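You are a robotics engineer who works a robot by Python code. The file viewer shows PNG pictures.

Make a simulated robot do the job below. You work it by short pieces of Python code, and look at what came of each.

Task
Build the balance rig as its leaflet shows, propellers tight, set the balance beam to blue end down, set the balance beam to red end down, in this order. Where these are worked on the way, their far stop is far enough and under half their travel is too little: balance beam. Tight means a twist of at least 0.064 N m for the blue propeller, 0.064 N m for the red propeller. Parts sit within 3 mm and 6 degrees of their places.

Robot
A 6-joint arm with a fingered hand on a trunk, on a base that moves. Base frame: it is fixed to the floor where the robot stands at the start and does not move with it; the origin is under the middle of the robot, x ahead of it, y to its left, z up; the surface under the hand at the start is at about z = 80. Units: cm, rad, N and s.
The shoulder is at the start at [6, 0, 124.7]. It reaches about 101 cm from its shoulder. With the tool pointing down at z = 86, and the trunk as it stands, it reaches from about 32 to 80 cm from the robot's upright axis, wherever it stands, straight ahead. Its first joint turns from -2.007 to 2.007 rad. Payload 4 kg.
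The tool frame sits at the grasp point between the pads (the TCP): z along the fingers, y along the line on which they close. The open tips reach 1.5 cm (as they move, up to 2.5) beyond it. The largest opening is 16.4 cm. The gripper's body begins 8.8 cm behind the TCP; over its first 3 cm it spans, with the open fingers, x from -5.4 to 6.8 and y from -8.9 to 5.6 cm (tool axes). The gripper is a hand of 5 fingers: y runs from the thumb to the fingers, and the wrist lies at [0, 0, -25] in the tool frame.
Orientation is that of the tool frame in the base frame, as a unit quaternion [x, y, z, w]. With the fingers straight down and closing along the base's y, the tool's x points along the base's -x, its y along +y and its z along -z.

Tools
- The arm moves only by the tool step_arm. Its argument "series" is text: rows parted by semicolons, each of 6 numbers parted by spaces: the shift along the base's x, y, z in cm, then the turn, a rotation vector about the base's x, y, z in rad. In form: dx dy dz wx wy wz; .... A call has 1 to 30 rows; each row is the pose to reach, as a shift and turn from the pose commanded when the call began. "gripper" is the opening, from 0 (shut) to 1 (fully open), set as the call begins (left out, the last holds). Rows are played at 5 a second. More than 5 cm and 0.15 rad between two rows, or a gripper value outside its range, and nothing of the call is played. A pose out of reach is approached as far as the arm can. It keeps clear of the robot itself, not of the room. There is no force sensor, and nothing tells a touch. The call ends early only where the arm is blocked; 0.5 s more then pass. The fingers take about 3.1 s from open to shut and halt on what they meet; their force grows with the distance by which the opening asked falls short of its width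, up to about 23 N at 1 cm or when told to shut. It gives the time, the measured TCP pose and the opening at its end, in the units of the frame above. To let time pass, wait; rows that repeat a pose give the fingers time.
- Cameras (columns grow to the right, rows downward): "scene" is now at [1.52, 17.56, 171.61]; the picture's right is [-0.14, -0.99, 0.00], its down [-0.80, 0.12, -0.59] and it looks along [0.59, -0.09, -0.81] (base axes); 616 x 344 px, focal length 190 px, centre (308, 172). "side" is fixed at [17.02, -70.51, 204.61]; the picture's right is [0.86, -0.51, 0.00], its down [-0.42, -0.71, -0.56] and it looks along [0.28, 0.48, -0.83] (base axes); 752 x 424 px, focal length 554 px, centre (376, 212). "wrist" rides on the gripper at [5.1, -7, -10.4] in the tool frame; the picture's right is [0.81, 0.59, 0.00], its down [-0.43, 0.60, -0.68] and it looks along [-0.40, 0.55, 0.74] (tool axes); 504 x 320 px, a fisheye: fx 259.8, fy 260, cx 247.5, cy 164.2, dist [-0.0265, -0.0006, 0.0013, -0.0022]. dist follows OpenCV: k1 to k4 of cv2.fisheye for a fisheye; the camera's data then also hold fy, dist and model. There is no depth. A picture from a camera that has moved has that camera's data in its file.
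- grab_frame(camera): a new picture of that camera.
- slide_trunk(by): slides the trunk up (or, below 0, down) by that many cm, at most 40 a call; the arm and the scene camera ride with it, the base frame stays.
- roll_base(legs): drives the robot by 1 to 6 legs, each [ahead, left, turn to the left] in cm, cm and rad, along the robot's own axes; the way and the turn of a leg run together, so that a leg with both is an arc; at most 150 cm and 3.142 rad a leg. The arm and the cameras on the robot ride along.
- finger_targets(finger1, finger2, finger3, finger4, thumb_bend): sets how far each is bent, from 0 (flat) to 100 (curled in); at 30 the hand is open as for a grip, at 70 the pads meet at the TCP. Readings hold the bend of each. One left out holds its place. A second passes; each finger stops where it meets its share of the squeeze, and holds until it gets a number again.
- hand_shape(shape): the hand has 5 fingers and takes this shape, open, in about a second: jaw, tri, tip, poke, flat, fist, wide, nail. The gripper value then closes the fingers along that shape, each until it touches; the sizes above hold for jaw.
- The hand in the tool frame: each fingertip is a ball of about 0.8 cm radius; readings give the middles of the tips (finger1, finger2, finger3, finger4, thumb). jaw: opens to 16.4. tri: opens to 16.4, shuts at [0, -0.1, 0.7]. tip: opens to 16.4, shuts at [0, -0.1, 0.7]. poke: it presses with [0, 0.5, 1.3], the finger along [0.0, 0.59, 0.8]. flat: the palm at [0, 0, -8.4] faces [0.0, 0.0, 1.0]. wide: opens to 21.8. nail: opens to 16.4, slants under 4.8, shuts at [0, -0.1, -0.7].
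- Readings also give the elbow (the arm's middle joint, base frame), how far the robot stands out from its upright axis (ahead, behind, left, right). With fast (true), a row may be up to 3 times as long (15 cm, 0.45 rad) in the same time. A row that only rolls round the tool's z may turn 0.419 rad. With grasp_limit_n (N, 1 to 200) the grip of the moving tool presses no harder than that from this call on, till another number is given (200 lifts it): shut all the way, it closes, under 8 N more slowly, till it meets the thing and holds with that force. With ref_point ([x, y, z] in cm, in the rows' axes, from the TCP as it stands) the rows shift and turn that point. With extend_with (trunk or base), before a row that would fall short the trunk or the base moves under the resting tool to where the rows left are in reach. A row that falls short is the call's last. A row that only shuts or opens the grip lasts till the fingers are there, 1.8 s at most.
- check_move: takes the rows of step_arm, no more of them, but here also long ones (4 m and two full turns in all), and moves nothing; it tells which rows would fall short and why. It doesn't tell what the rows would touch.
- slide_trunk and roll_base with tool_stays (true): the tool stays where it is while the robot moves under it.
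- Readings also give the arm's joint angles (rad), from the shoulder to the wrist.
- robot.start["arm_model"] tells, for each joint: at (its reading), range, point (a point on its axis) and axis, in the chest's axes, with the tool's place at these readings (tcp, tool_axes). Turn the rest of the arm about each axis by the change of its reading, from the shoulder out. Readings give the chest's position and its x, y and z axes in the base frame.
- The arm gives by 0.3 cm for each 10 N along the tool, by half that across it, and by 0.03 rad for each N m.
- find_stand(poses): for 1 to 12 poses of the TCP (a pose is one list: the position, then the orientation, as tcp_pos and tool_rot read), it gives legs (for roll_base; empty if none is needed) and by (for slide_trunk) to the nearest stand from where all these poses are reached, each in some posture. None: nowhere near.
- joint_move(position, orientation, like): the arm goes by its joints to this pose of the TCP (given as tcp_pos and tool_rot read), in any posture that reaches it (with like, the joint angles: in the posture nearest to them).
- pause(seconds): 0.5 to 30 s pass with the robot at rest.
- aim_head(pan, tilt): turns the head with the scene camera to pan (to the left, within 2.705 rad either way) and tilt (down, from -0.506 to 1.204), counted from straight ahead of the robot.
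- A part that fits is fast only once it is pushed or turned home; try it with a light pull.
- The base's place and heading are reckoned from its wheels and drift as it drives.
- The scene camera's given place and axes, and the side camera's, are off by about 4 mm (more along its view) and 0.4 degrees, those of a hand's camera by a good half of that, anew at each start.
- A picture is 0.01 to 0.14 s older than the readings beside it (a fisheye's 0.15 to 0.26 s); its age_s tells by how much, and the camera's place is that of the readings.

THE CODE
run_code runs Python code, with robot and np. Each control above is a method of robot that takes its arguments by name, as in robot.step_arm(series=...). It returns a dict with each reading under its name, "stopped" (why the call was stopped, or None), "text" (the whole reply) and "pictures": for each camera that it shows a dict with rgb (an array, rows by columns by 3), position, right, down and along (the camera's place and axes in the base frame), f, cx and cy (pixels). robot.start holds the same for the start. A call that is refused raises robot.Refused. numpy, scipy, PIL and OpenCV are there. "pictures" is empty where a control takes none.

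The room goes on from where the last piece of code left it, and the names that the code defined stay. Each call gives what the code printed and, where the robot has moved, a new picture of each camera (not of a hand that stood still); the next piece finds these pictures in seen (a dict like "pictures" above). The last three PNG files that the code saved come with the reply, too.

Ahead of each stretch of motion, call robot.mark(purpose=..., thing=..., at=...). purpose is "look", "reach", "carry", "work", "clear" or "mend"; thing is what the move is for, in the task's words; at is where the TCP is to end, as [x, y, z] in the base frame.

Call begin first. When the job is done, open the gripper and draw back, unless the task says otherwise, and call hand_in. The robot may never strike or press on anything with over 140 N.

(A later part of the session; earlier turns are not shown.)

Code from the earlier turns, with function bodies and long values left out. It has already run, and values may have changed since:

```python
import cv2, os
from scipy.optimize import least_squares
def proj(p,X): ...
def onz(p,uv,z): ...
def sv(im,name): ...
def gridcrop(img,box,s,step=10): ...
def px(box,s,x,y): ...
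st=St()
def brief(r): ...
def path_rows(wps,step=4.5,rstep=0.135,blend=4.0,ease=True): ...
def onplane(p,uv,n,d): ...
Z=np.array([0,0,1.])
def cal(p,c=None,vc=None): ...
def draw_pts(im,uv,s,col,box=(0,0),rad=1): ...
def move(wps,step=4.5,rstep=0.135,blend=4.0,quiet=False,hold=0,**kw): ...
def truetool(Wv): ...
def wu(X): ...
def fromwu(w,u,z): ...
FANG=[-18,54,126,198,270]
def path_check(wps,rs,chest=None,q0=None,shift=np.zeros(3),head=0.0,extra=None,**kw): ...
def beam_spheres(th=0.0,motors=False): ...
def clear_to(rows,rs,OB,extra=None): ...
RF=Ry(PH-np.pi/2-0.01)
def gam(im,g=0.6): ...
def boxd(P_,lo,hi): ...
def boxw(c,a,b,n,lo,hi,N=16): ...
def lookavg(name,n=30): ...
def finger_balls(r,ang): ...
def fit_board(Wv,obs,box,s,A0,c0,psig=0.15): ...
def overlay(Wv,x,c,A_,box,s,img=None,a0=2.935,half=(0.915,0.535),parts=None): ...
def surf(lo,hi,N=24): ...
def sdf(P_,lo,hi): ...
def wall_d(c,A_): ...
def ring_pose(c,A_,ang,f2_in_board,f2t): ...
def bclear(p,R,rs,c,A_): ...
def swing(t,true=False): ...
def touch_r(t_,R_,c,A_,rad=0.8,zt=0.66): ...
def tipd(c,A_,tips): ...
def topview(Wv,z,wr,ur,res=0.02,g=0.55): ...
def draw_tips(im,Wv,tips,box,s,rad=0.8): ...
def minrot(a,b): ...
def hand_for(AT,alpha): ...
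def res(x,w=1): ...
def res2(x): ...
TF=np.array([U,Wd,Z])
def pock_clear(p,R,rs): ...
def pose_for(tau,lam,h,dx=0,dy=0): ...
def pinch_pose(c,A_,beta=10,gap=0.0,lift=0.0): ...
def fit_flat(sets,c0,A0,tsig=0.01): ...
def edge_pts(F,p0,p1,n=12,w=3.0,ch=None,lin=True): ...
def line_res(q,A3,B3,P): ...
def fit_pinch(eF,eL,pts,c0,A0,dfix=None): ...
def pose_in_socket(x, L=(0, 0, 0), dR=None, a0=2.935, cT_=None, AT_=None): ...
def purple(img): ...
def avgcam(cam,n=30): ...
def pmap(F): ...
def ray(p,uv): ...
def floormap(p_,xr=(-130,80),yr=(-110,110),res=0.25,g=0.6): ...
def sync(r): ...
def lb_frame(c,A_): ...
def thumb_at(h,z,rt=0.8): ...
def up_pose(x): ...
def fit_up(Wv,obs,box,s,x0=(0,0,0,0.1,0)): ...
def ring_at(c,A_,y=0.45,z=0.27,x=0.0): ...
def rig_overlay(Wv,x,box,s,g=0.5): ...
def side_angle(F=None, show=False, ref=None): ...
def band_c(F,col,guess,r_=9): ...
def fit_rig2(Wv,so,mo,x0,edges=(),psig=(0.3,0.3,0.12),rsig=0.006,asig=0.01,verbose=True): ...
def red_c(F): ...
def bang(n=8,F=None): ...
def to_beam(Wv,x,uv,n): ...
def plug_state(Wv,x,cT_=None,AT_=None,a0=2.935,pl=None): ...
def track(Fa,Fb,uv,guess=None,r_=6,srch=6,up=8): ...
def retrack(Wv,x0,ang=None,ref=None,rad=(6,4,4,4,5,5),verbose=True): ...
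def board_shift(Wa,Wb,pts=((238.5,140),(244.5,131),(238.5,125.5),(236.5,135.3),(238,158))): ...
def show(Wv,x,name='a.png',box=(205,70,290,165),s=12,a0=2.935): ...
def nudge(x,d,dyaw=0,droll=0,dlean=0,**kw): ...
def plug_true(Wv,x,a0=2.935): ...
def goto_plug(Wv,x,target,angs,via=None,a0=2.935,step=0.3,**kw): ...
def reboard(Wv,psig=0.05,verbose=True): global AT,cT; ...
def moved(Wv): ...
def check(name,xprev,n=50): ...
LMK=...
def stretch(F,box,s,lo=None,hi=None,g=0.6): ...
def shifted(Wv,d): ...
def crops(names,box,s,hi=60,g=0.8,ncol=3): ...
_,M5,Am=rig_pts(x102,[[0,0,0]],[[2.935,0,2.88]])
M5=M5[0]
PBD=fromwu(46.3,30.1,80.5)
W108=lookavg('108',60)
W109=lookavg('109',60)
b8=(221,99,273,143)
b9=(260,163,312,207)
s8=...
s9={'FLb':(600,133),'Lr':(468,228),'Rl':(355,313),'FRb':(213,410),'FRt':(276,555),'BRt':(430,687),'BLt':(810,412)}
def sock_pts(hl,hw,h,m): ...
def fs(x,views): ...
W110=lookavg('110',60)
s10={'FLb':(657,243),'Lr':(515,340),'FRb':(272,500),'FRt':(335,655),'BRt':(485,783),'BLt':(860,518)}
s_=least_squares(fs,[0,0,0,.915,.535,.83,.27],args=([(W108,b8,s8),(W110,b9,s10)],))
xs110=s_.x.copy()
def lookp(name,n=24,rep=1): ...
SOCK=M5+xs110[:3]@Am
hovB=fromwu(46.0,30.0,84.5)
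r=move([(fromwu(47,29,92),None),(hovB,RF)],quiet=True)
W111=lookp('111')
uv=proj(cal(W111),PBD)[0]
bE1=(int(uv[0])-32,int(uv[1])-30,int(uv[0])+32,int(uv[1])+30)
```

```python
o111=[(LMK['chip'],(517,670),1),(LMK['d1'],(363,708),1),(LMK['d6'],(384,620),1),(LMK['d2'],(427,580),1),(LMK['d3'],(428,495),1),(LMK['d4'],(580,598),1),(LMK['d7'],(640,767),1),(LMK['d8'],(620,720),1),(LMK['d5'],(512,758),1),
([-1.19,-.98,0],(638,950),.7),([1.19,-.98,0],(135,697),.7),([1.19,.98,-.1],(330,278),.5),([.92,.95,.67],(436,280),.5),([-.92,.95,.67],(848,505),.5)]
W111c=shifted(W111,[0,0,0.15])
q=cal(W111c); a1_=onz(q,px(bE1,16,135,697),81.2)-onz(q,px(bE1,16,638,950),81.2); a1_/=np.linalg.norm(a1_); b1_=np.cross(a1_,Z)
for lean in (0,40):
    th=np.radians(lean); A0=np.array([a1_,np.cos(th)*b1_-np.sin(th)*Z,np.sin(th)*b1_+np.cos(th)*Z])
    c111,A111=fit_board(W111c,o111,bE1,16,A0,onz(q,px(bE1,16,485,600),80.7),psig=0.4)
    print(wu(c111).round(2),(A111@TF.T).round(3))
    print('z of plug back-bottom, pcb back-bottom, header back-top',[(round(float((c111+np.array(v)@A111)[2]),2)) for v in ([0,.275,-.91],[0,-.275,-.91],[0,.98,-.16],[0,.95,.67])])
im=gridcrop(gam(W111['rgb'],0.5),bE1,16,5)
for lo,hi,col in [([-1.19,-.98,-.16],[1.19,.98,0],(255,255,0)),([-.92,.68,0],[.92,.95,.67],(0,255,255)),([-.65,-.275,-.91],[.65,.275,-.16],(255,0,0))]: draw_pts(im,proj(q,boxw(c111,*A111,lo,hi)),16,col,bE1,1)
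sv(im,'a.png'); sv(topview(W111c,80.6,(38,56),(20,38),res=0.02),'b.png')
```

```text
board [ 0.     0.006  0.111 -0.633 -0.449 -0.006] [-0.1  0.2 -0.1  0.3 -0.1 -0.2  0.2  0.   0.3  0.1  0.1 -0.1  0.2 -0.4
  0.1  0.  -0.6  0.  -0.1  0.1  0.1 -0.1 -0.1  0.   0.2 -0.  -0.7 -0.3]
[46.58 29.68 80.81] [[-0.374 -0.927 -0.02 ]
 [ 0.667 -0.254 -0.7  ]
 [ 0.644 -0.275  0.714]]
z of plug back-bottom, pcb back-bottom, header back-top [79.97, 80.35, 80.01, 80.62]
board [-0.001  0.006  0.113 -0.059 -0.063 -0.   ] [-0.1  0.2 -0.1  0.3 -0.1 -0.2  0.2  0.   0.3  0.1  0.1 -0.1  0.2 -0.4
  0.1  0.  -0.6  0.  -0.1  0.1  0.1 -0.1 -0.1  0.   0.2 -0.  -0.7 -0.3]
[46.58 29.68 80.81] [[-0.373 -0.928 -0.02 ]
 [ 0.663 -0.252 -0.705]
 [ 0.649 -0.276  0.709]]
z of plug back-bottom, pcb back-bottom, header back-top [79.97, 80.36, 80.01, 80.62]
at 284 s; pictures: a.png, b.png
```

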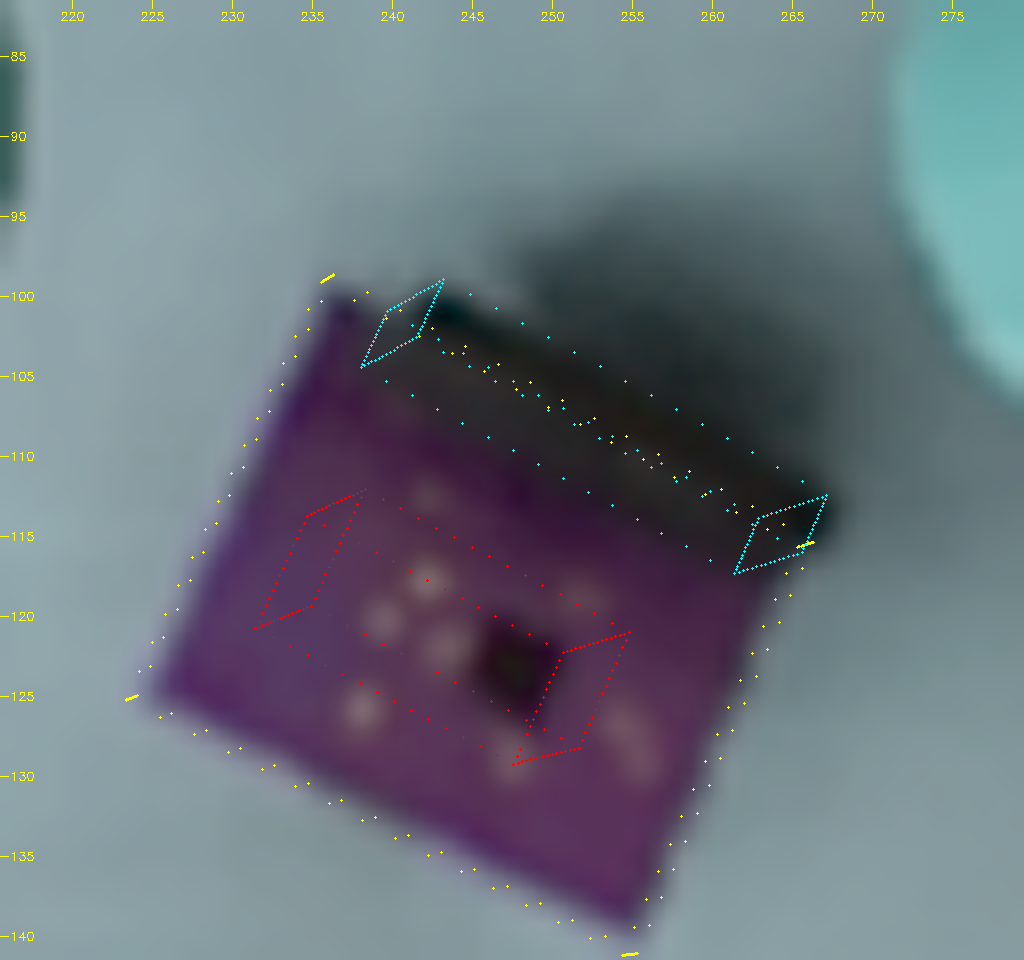

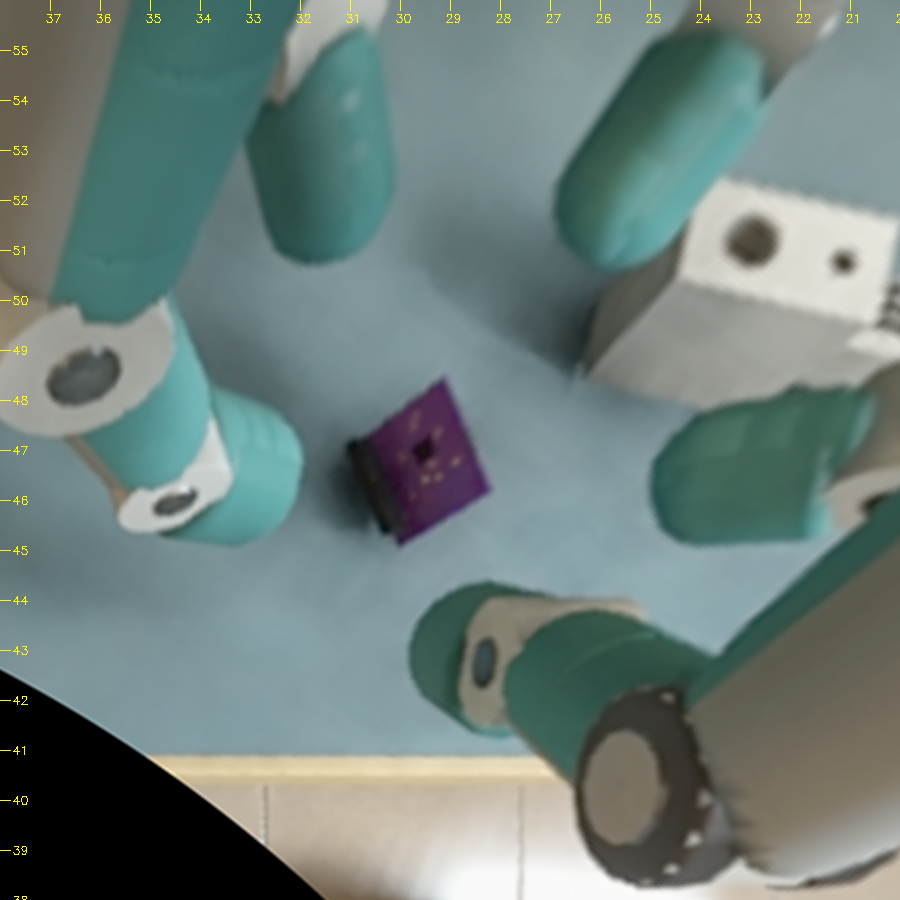

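```python
PL=[0.65,0.275,0.91]
P,a,bh,RB=lb_frame(c111,A111); print(wu(P),a@TF.T,bh@TF.T)
BLK=(np.array([48.9,20.0,79.85]),np.array([50.9,25.9,82.5]))
def blk_clear(p,R,rs):
    out=[]
    for r_,ang in zip(rs,FANG):
        Bs=finger_balls(r_,ang); L=wu(p+R.apply(Bs[:,:3])); out.append((boxd(L,*BLK)-Bs[:,3]).min())
    return np.round(out,2)
def edge_hz(th): return -1.255*np.cos(th)+0.91*np.sin(th),1.255*np.sin(th)+0.91*np.cos(th)
h0,z0=edge_hz(np.radians(45)); pH=thumb_at(h0+0.1,z0+0.8+0.9)
print(wu(pH),blk_clear(pH,RB,[3.3,3.3,3.3,3.3,3.3]),blk_clear(thumb_at(-1.0,1.76),RB,[3,3,3,3,.8]))
cU,AU=up_pose([0,0,0,0,0]); pg,Rg=ring_at(cU,AU,y=0.45,z=0.0); print(wu(pg),blk_clear(pg,Rg,[2.5,2,2,2.5,2.5]),blk_clear(pg,Rg,[2.1,1.5,1.5,2.1,2.25]))
rows=path_rows([(pH,RB)]); print([blk_clear(p,R,[3.75]*5).min() for p,R in rows])
path_check([(pH,RB)],[3.75]*5)
```

```text
[46.764 29.273 79.974] [-0.373 -0.928  0.   ] [ 0.928 -0.373  0.   ]
[46.52  29.882 83.865] [4.45 6.91 6.54 3.42 0.78] [3.69 5.79 5.39 2.51 1.11]
[46.699 29.436 81.544] [ 3.7   5.18  4.89  2.79 -0.03] [3.55 4.7  4.47 2.76 0.11]
[np.float64(1.61), np.float64(1.96), np.float64(2.2), np.float64(1.72), np.float64(1.28), np.float64(0.92), np.float64(0.7), np.float64(0.68), np.float64(0.86), np.float64(1.15), np.float64(1.5), np.float64(1.89), np.float64(1.54), np.float64(1.05), np.float64(0.62), np.float64(0.46)]
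16 rows; ik ok True hand {'wall': 46.5, 'table': 2.4, 'quad': 17.8, 'rig': 44.6} arm {'wall': 48.8, 'table': 24.9, 'quad': 29.5, 'rig': 52.4} 
  q end [-0.859  0.897  0.     1.804  0.001  0.443 -1.307] qmin [-0.867  0.877  0.     1.804  0.001  0.443 -1.307] qmax [-0.859  0.897  0.     1.822  0.001  0.444  0.592]
at 284 s; pictures: none, as the robot has not moved
```

```python
robot.mark(purpose='mend',thing='purple board',at=[float(v) for v in pH.round(1)])
r=move([(pH,RB)],rstep=0.3,gripper=0.27,quiet=True)
r=robot.finger_targets(thumb_bend=70); r=robot.pause(seconds=1.0); st.last=r; brief(r)
W112=lookp('112')
uv=proj(cal(W112),c111)[0]; bE2=(int(uv[0])-36,int(uv[1])-32,int(uv[0])+36,int(uv[1])+36); print(bE2)
def ovb(Wv,c,A_,box,s,img=None,tips=True):
    im=gridcrop(gam(Wv['rgb'],0.5),box,s,5) if img is None else img
    for lo,hi,col in [([-1.19,-.98,-.16],[1.19,.98,0],(255,255,0)),([-.92,.68,0],[.92,.95,.67],(0,255,255)),([-.65,-.275,-.91],[.65,.275,-.16],(255,0,0))]: draw_pts(im,proj(cal(Wv),boxw(c,*A_,lo,hi)),s,col,box,1)
    if tips and 'tips' in Wv: draw_tips(im,Wv,Wv['tips'],box,s)
    return im
sv(ovb(W112,c111,A111,bE2,15),'a.png'); sv(stretch(W112['F'],bE2,15,lo=0,hi=150,g=0.7),'b.png')
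```

```text
t 287.9 tcp [38.69, 39.0, 83.97] rot [-0.294, 0.956, 0.0, -0.001] open 1.37 stopped None
  err [-0.539  0.038  0.105] rot err(mrad) [-0.585  1.912  3.335] joints [-0.876, 0.885, 0.0, 1.815, 0.003, 0.442, -1.3]
  bend [59.0, 59.0, 60.0, 59.0, 70.0] tips [[2.88, -0.98, 0.68], [1.65, 2.39, 0.77], [-1.71, 2.46, 0.73], [-2.83, -0.98, 0.61], [0.02, -0.76, 0.69]]
camtool err [-0.442  0.191  0.145] [-3.429  3.102  6.243]
t 288.4 err [-0.54  0.04  0.11] in beam [ 0.1  -0.52  0.15] bend [59.0, 59.0, 60.0, 59.0, 70.0] open 1.37
(206, 83, 278, 151)
at 288 s; pictures: scene, wrist, side, a.png, b.png
```

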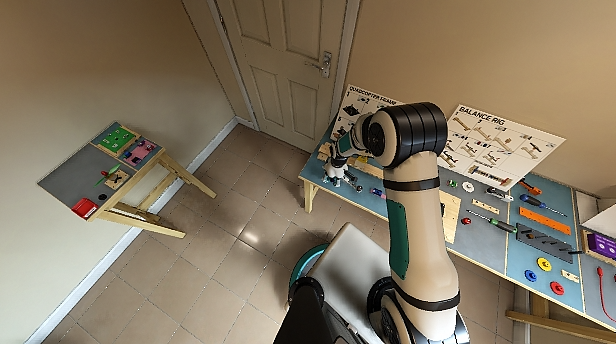

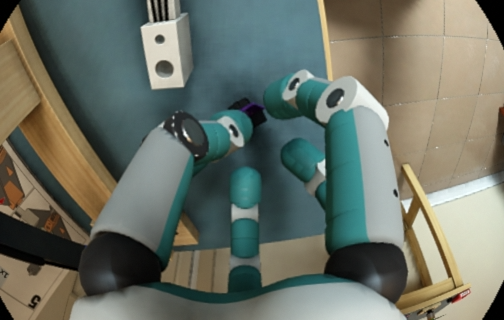

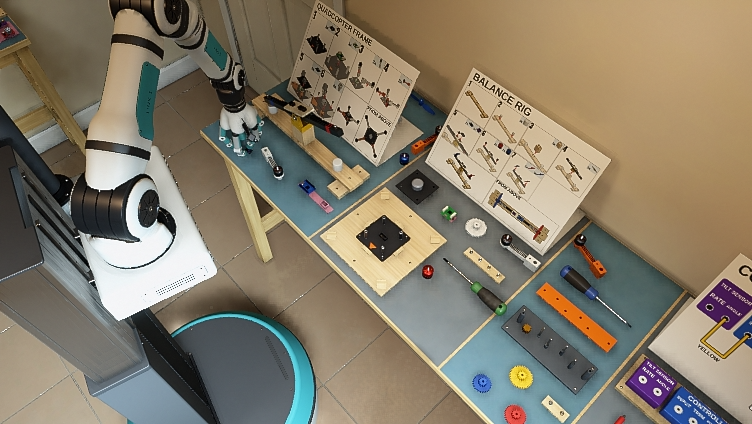

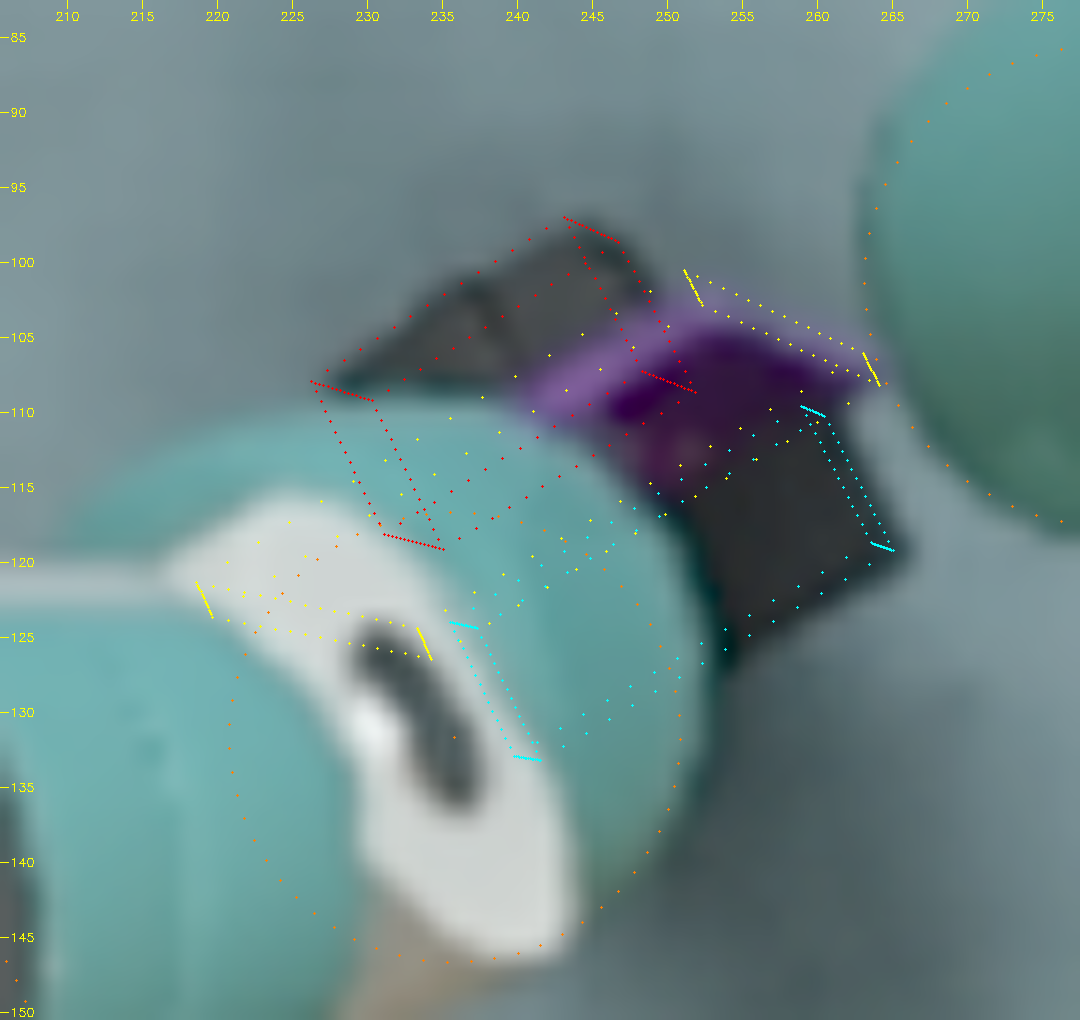

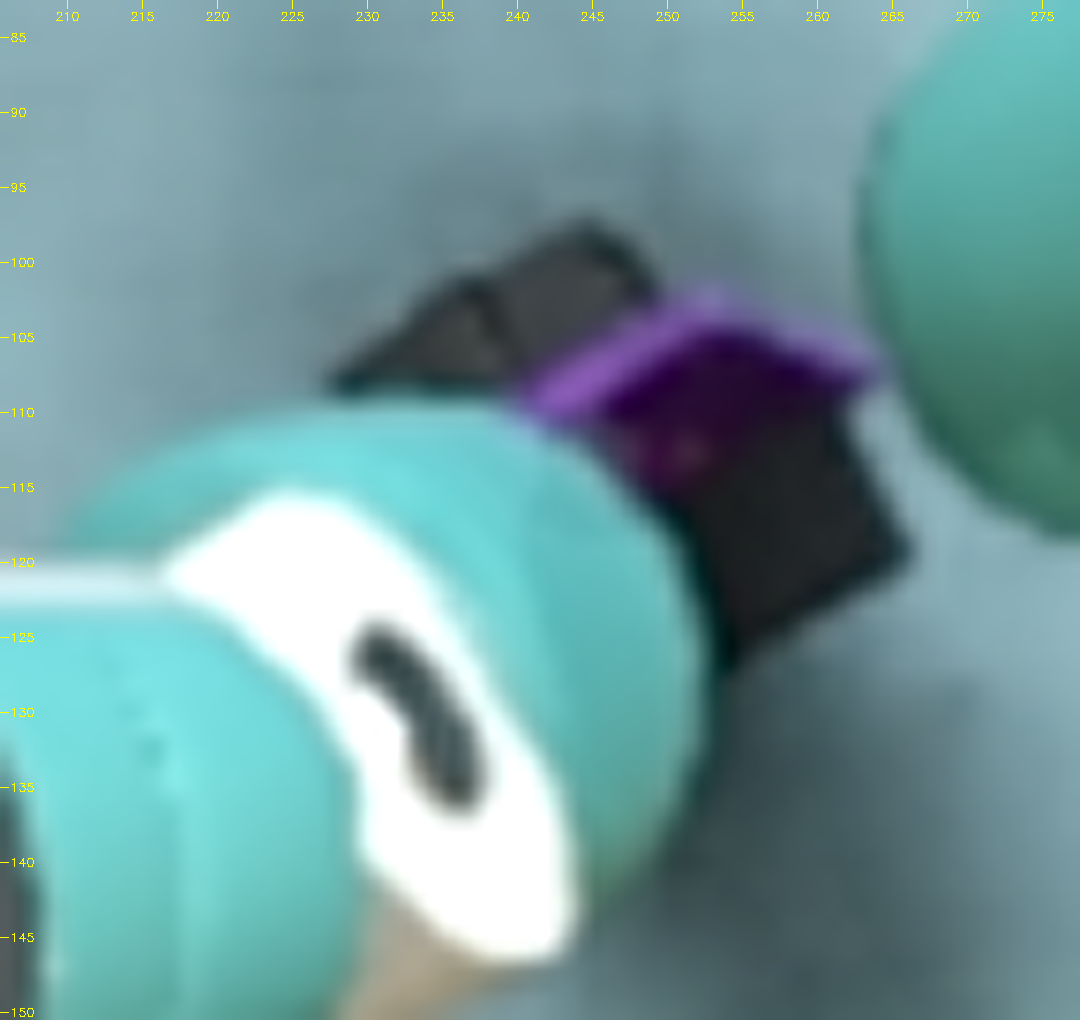

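```python
wps=[(thumb_at(h0+0.1,z0+0.95),RB)]
for th in (38,30,21,12,3):
    h,z=edge_hz(np.radians(th)); wps.append((thumb_at(h+0.12,z+0.78),RB))
robot.mark(purpose='mend',thing='purple board',at=[float(v) for v in wps[-1][0].round(1)])
r=move(wps,step=0.25,blend=0,quiet=True)
W113=lookp('113')
bE2=(206,95,278,163)
sv(ovb(W113,cU,AU,bE2,15),'a.png'); sv(stretch(W113['F'],bE2,15,lo=0,hi=150,g=0.7),'b.png')
```

```text
camtool err [-0.27   0.061  0.22 ] [-3.531  3.462  6.064]
t 291.0 err [-0.43  0.13  0.05] in beam [ 0.18 -0.39  0.12] bend [59.0, 59.0, 60.0, 59.0, 70.0] open 1.39
at 291 s; pictures: scene, wrist, side, a.png, b.png
```

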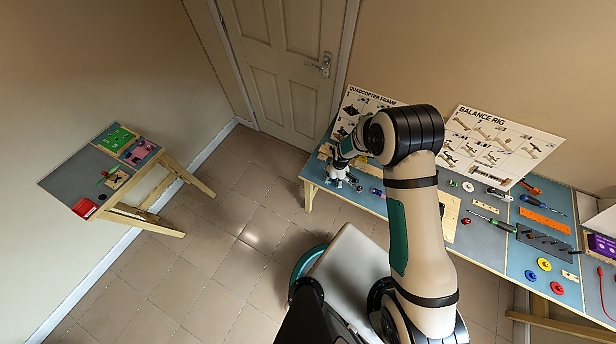

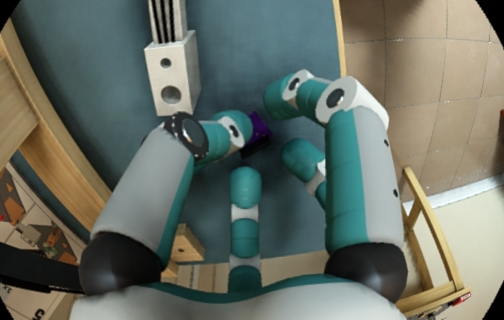

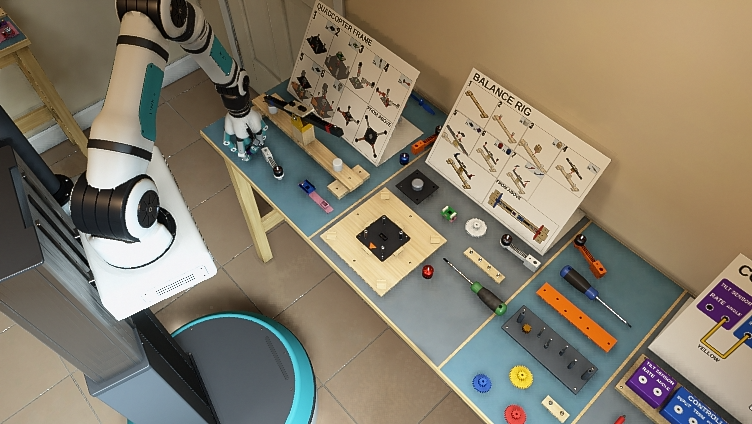

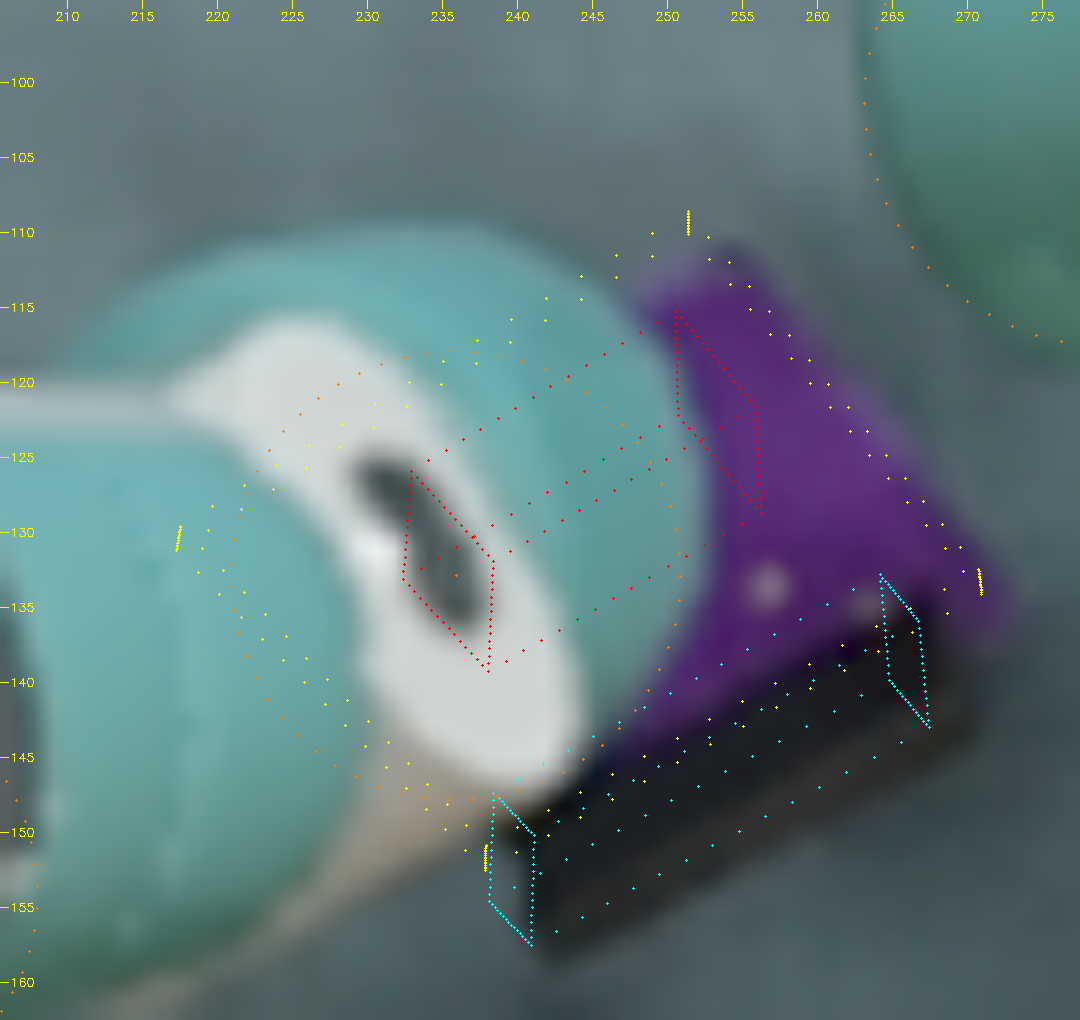

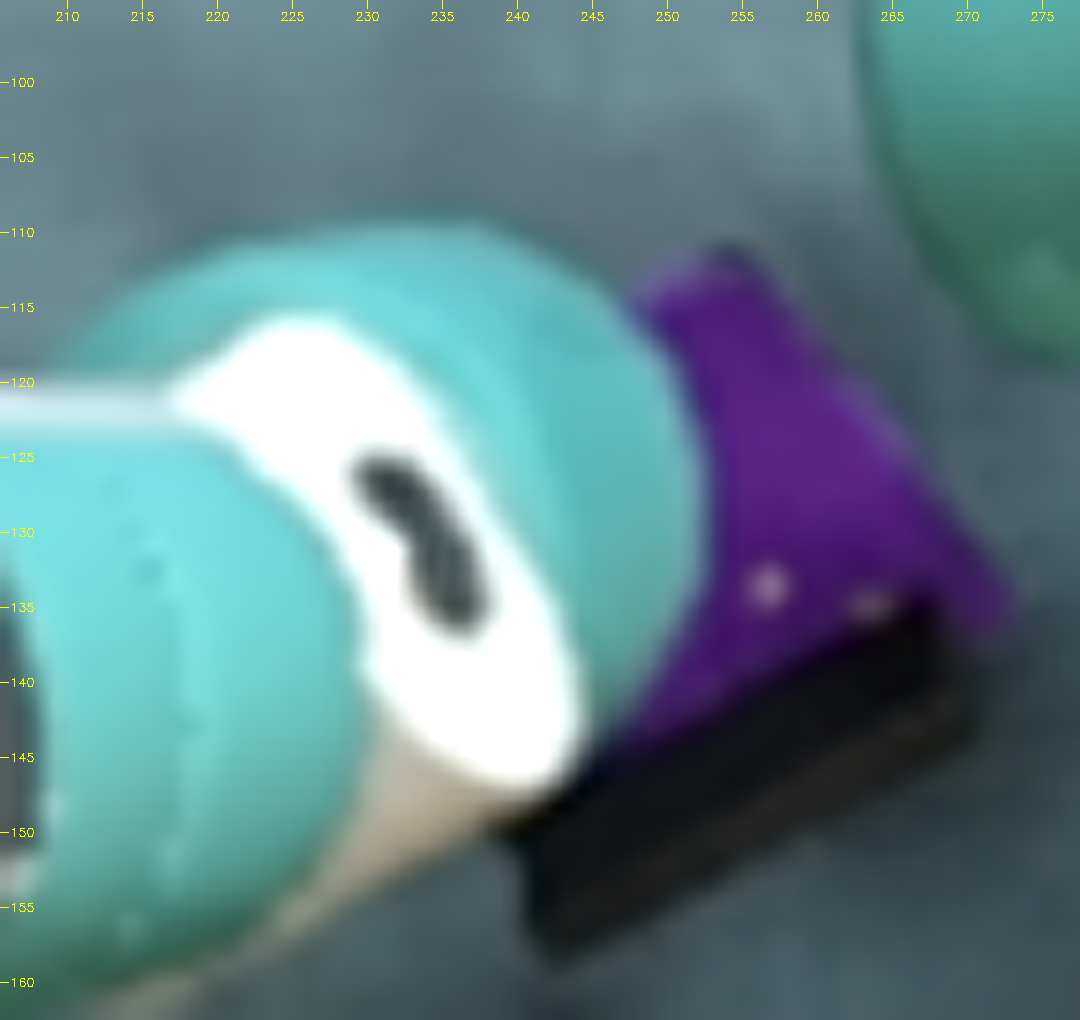

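```python
o113=[([1.19,-.98,0],(735,262),.6),([1.19,.98,0],(1012,635),.6),(LMK['d3'],(768,585),1),(LMK['d9'],(868,607),.7),([.92,.95,.67],(985,748),.7),([-.92,.95,.67],(550,977),.7),([.92,.68,0],(925,588),.6)]
def fit_up2(Wv,obs,box,s,x0=(0,0,0,0,0),zs=0.08):
    q=cal(Wv); Lx=np.array([o[0] for o in obs]); uv=np.array([px(box,s,*o[1]) for o in obs]); w_=np.array([o[2] for o in obs])[:,None]
    def f(x):
        c,A_=up_pose(x); return np.r_[((proj(q,c+Lx@A_)-uv)*w_/0.4).ravel(),x[4]/zs,x[:2]/0.3]
    s_=least_squares(f,np.array(x0,float)+[0,0,0,0.01,0]); print(s_.x.round(3),np.degrees(s_.x[2:4]).round(1),(s_.fun[:-3]*0.4).round(1)); return s_.x
xu=fit_up2(W113,o113,bE2,15); c113,A113=up_pose(xu)
t_,R_=truetool(W113); print('thumb in board',((t_+R_.apply(W113['tips'][4])-c113)@A113.T).round(2))
sv(ovb(W113,c113,A113,bE2,15),'a.png')
```

```text
[ 0.107  0.136 -0.023 -0.01   0.053] [-1.3 -0.6] [ 0.4 -0.4  0.5 -0.6 -0.4  0.9 -0.2 -0.1 -0.7  0.2  0.7 -0.8 -0.1  0.4]
thumb in board [-0.15 -0.83  0.78]
at 291 s; pictures: a.png
```

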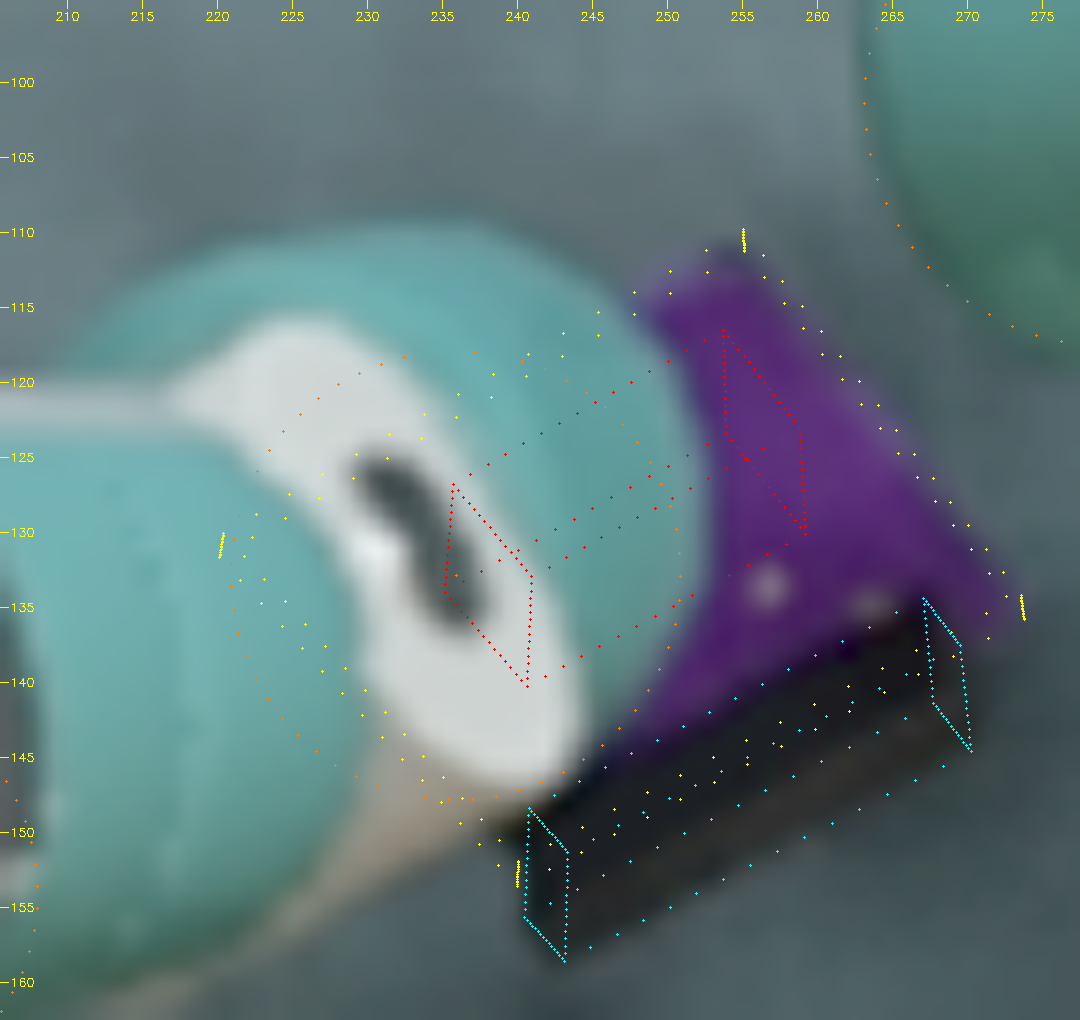

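```python
xu0=xu.copy(); xu0[3]=0; cU,AU=up_pose(xu0)
pg,Rg=ring_at(cU,AU,y=0.42,z=-0.02); rsA=[2.4,2.03,2.03,2.4,2.4]
print(wu(pg),'board',bclear(pg,Rg,rsA,cU,AU),'block',blk_clear(pg,Rg,rsA))
pUp=pg+Z*(st.p[2]+0.35-pg[2]); print('up',bclear(pUp,Rg,rsA,cU,AU),bclear(pUp,Rg,[3,3,3,3,1.4],cU,AU))
robot.mark(purpose='mend',thing='purple board',at=[float(v) for v in pg.round(1)])
r=move([(st.p+0.35*Z,None),(pUp,Rg)],step=0.35,blend=0,quiet=True)
r=robot.finger_targets(finger1=62,finger2=64,finger3=64,finger4=62,thumb_bend=62); r=robot.pause(seconds=0.6)
W114=lookp('114')
bE2=(200,92,276,164)
sv(ovb(W114,cU,AU,bE2,14),'a.png'); sv(stretch(W114['F'],bE2,14,lo=0,hi=150,g=0.7),'b.png')
```

```text
[46.563 29.495 81.577] board [0.24 0.23 0.23 0.24 0.15] block [3.86 5.35 4.99 2.77 0.23]
up [0.73 0.39 0.39 0.73 0.67] [1.17 1.28 1.28 1.17 0.29]
camtool err [-0.278  0.023  0.133] [-4.29   4.131 10.65 ]
t 294.4 err [-0.39  0.08  0.01] in beam [ 0.14 -0.37  0.07] bend [62.0, 64.0, 64.0, 62.0, 62.0] open 1.39
at 294 s; pictures: scene, wrist, side, a.png, b.png
```

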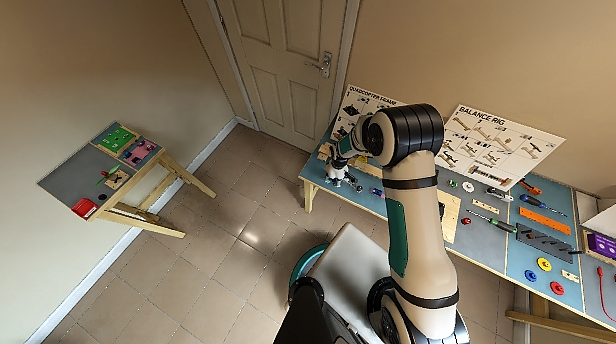

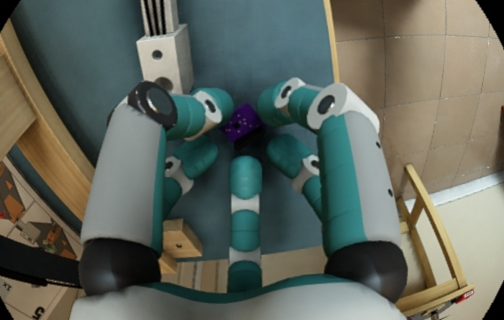

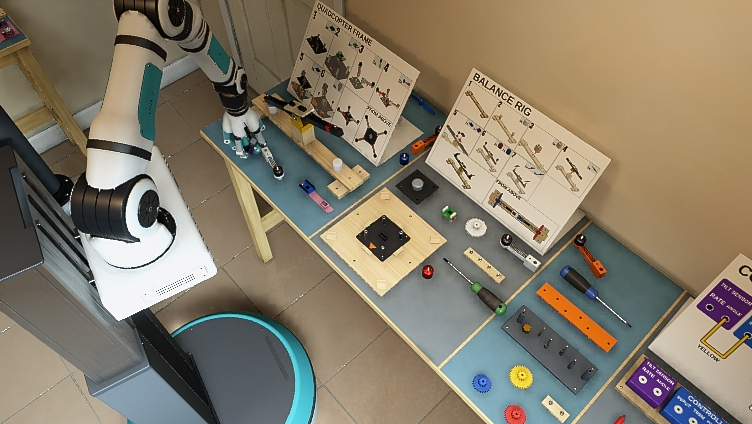

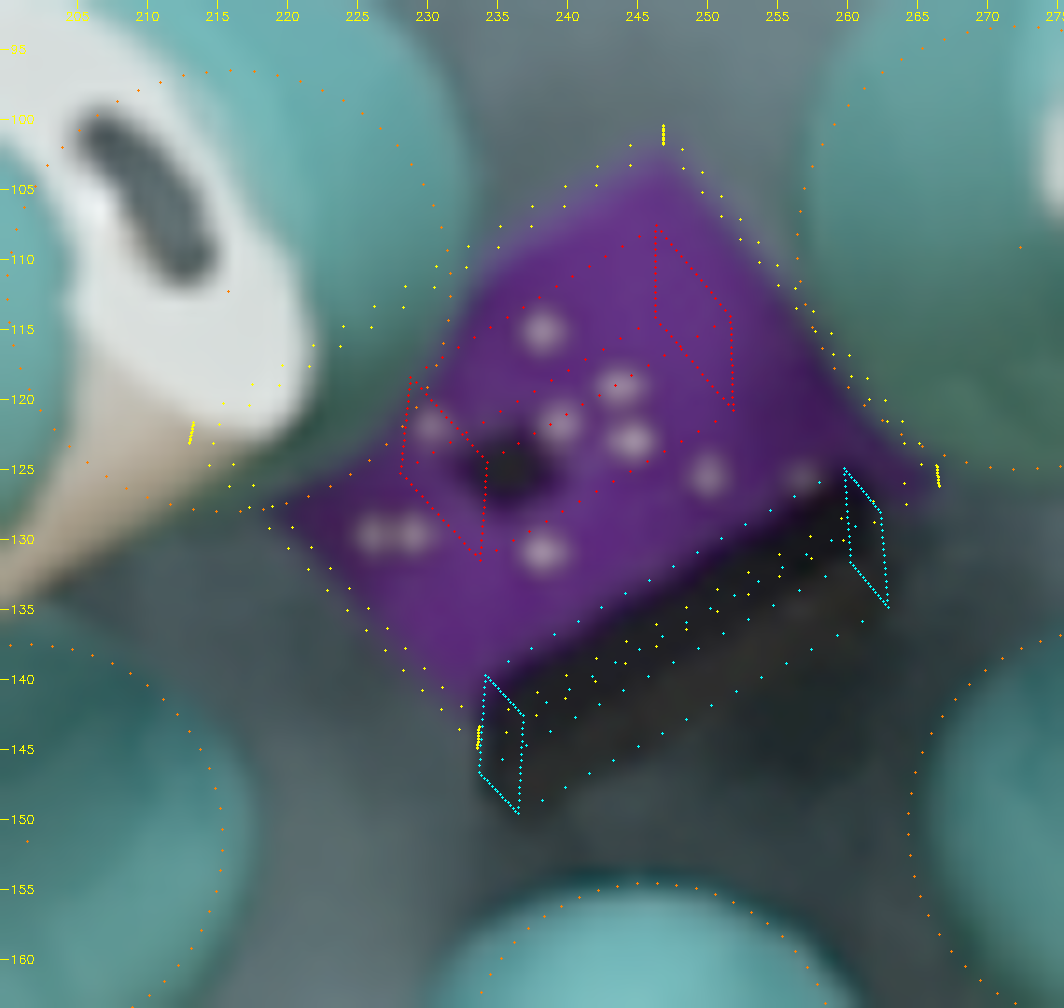

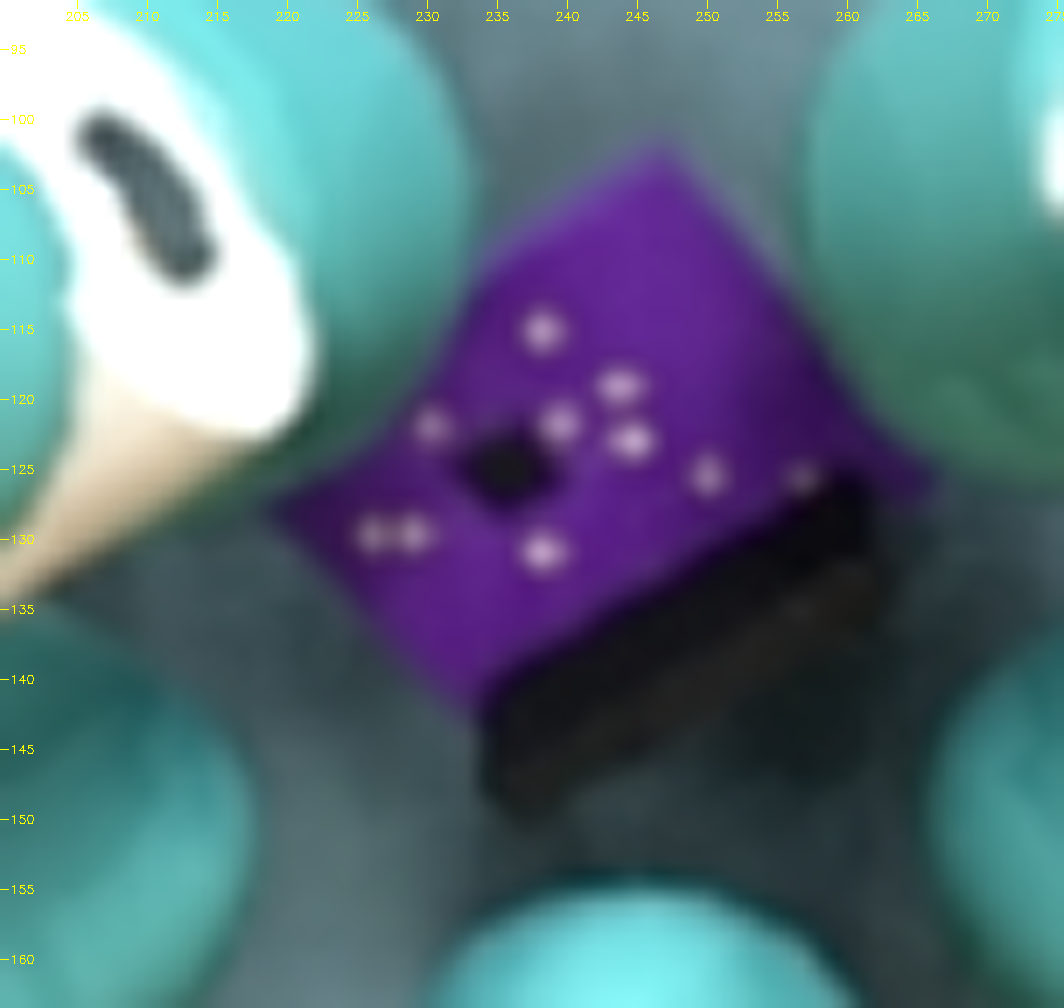

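```python
def dotc(F,uv,sign=1,r_=3):
    g=np.log(F[...,1]+8); up=8; ax=np.arange(-r_*up,r_*up+1)/up; X,Y=np.meshgrid(uv[0]+ax,uv[1]+ax)
    p_=cv2.GaussianBlur(cv2.remap((sign*g).astype(np.float32),X.astype(np.float32),Y.astype(np.float32),cv2.INTER_CUBIC),(0,0),5)
    m=(X-uv[0])**2+(Y-uv[1])**2<1.5**2; i,j=np.unravel_index(np.where(m,p_,-1e9).argmax(),p_.shape); return np.array([X[i,j],Y[i,j]])
d114={'chip':(505,470),'d1':(543,331),'d6':(620,386),'d2':(632,441),'d3':(708,476),'d9':(803,478),'d4':(543,552),'d7':(372,535),'d8':(414,535),'d5':(432,427),'d10':(560,425)}
e114=[([1.19,-.98,-.08],(663,135),.7),([1.19,.98,-.08],(945,478),.5),([.92,.95,.67],(893,607),.5),([-.92,.95,.67],(518,828),.4),([.92,.68,0],(847,465),.6),([-.92,.68,0],(480,680),.6)]
o114=[(LMK[k],v,1) for k,v in d114.items() if k in LMK]+e114
cf,Af=fit_board(W114,o114,bE2,14,AU,cU,psig=0.1); print('free fit axes vs upright',(Af@AU.T).round(3))
xu=fit_up2(W114,o114,bE2,14,xu0); xu0=xu.copy()
def f0(x):
    c,A_=up_pose([x[0],x[1],x[2],0,0.05]); return ((proj(cal(W114),c+np.array([o[0] for o in o114])@A_)-np.array([px(bE2,14,*o[1]) for o in o114]))*np.array([o[2] for o in o114])[:,None]).ravel()
s_=least_squares(f0,[0,0,0]); print(s_.x,s_.fun.round(1)); cU,AU=up_pose([*s_.x,0,0.05])
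LM2={}
for k,v in d114.items():
    uv=px(bE2,14,*v); X=onplane(cal(W114),uv,AU[2],(cU+0.02*AU[2])@AU[2]); LM2[k]=((X-cU)@AU.T).round(3); print(k,LM2[k],LMK.get(k),(dotc(W114['F'],uv,-1 if k=='chip' else 1)-uv).round(1))
pg,Rg=ring_at(cU,AU,y=0.42,z=-0.02); print(((pg-st.p)@AU.T).round(2),bclear(pg,Rg,rsA,cU,AU))
r=move([(pg,Rg)],step=0.4,blend=0,quiet=True)
W115=lookp('115')
bE2=(200,100,276,172)
sv(ovb(W115,cU,AU,bE2,14),'a.png'); sv(stretch(W115['F'],bE2,14,lo=0,hi=150,g=0.7),'b.png')
```

```text
board [-0.033  0.013  0.03  -0.003 -0.006  0.011] [ 0.1 -0.  -0.  -0.1 -0.  -0.  -0.2 -0.1 -0.4 -0.  -0.4  0.   0.   0.1
 -0.3  0.1  0.1  0.   0.2 -0.1  0.2  0.2  0.  -0.   0.2  0.1  0.4 -0.2
  0.2  0.2  0.7  0.1]
free fit axes vs upright [[ 1.    -0.011 -0.003]
 [ 0.011  1.    -0.005]
 [ 0.003  0.005  1.   ]]
[ 0.116  0.175 -0.012  0.007  0.049] [-0.7  0.4] [ 0.1 -0.1 -0.  -0.1 -0.   0.  -0.2 -0.1 -0.4 -0.  -0.4  0.   0.   0.
 -0.2  0.   0.1 -0.   0.2 -0.1  0.2  0.3  0.  -0.   0.1  0.1  0.3 -0.3
  0.2  0.2  0.7  0. ]
[ 0.116  0.182 -0.011] [ 0.1 -0.1 -0.  -0.1 -0.  -0.  -0.2 -0.1 -0.4 -0.  -0.4  0.1  0.1  0.1
 -0.2  0.   0.1 -0.   0.2 -0.2  0.2  0.3  0.   0.   0.1  0.1  0.3 -0.2
  0.2  0.3  0.7  0. ]
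chip [-0.218 -0.169  0.02 ] [-0.21, -0.169, 0.02] [-0.5  1.4]
d1 [ 0.312 -0.612  0.02 ] [0.316, -0.62, 0.02] [0. 0.]
d6 [ 0.405 -0.22   0.02 ] [0.404, -0.222, 0.02] [0.  0.1]
d2 [0.286 0.023 0.02 ] [0.281, 0.007, 0.02] [0. 0.]
d3 [0.436 0.344 0.02 ] [0.417, 0.328, 0.02] [0. 0.]
d9 [0.746 0.58  0.02 ] [0.724, 0.57, 0.02] [-0.1 -0.1]
d4 [-0.341  0.25   0.02 ] [-0.341, 0.256, 0.02] [0. 0.]
d7 [-0.861 -0.24   0.02 ] [-0.872, -0.245, 0.02] [0.4 0. ]
d8 [-0.72  -0.136  0.02 ] [-0.715, -0.133, 0.02] [-0.1  0. ]
d5 [-0.328 -0.513  0.02 ] [-0.312, -0.515, 0.02] [0. 0.]
d10 [ 0.096 -0.212  0.02 ] None [ 0.1 -0.1]
[ 0.01  0.05 -1.16] [0.24 0.23 0.23 0.24 0.15]
camtool err [-0.311  0.033  0.295] [-3.307  6.273  2.081]
t 295.8 err [-0.46  0.02  0.09] in beam [ 0.08 -0.44  0.12] bend [62.0, 64.0, 64.0, 62.0, 62.0] open 1.39
at 296 s; pictures: scene, wrist, side, a.png, b.png
```

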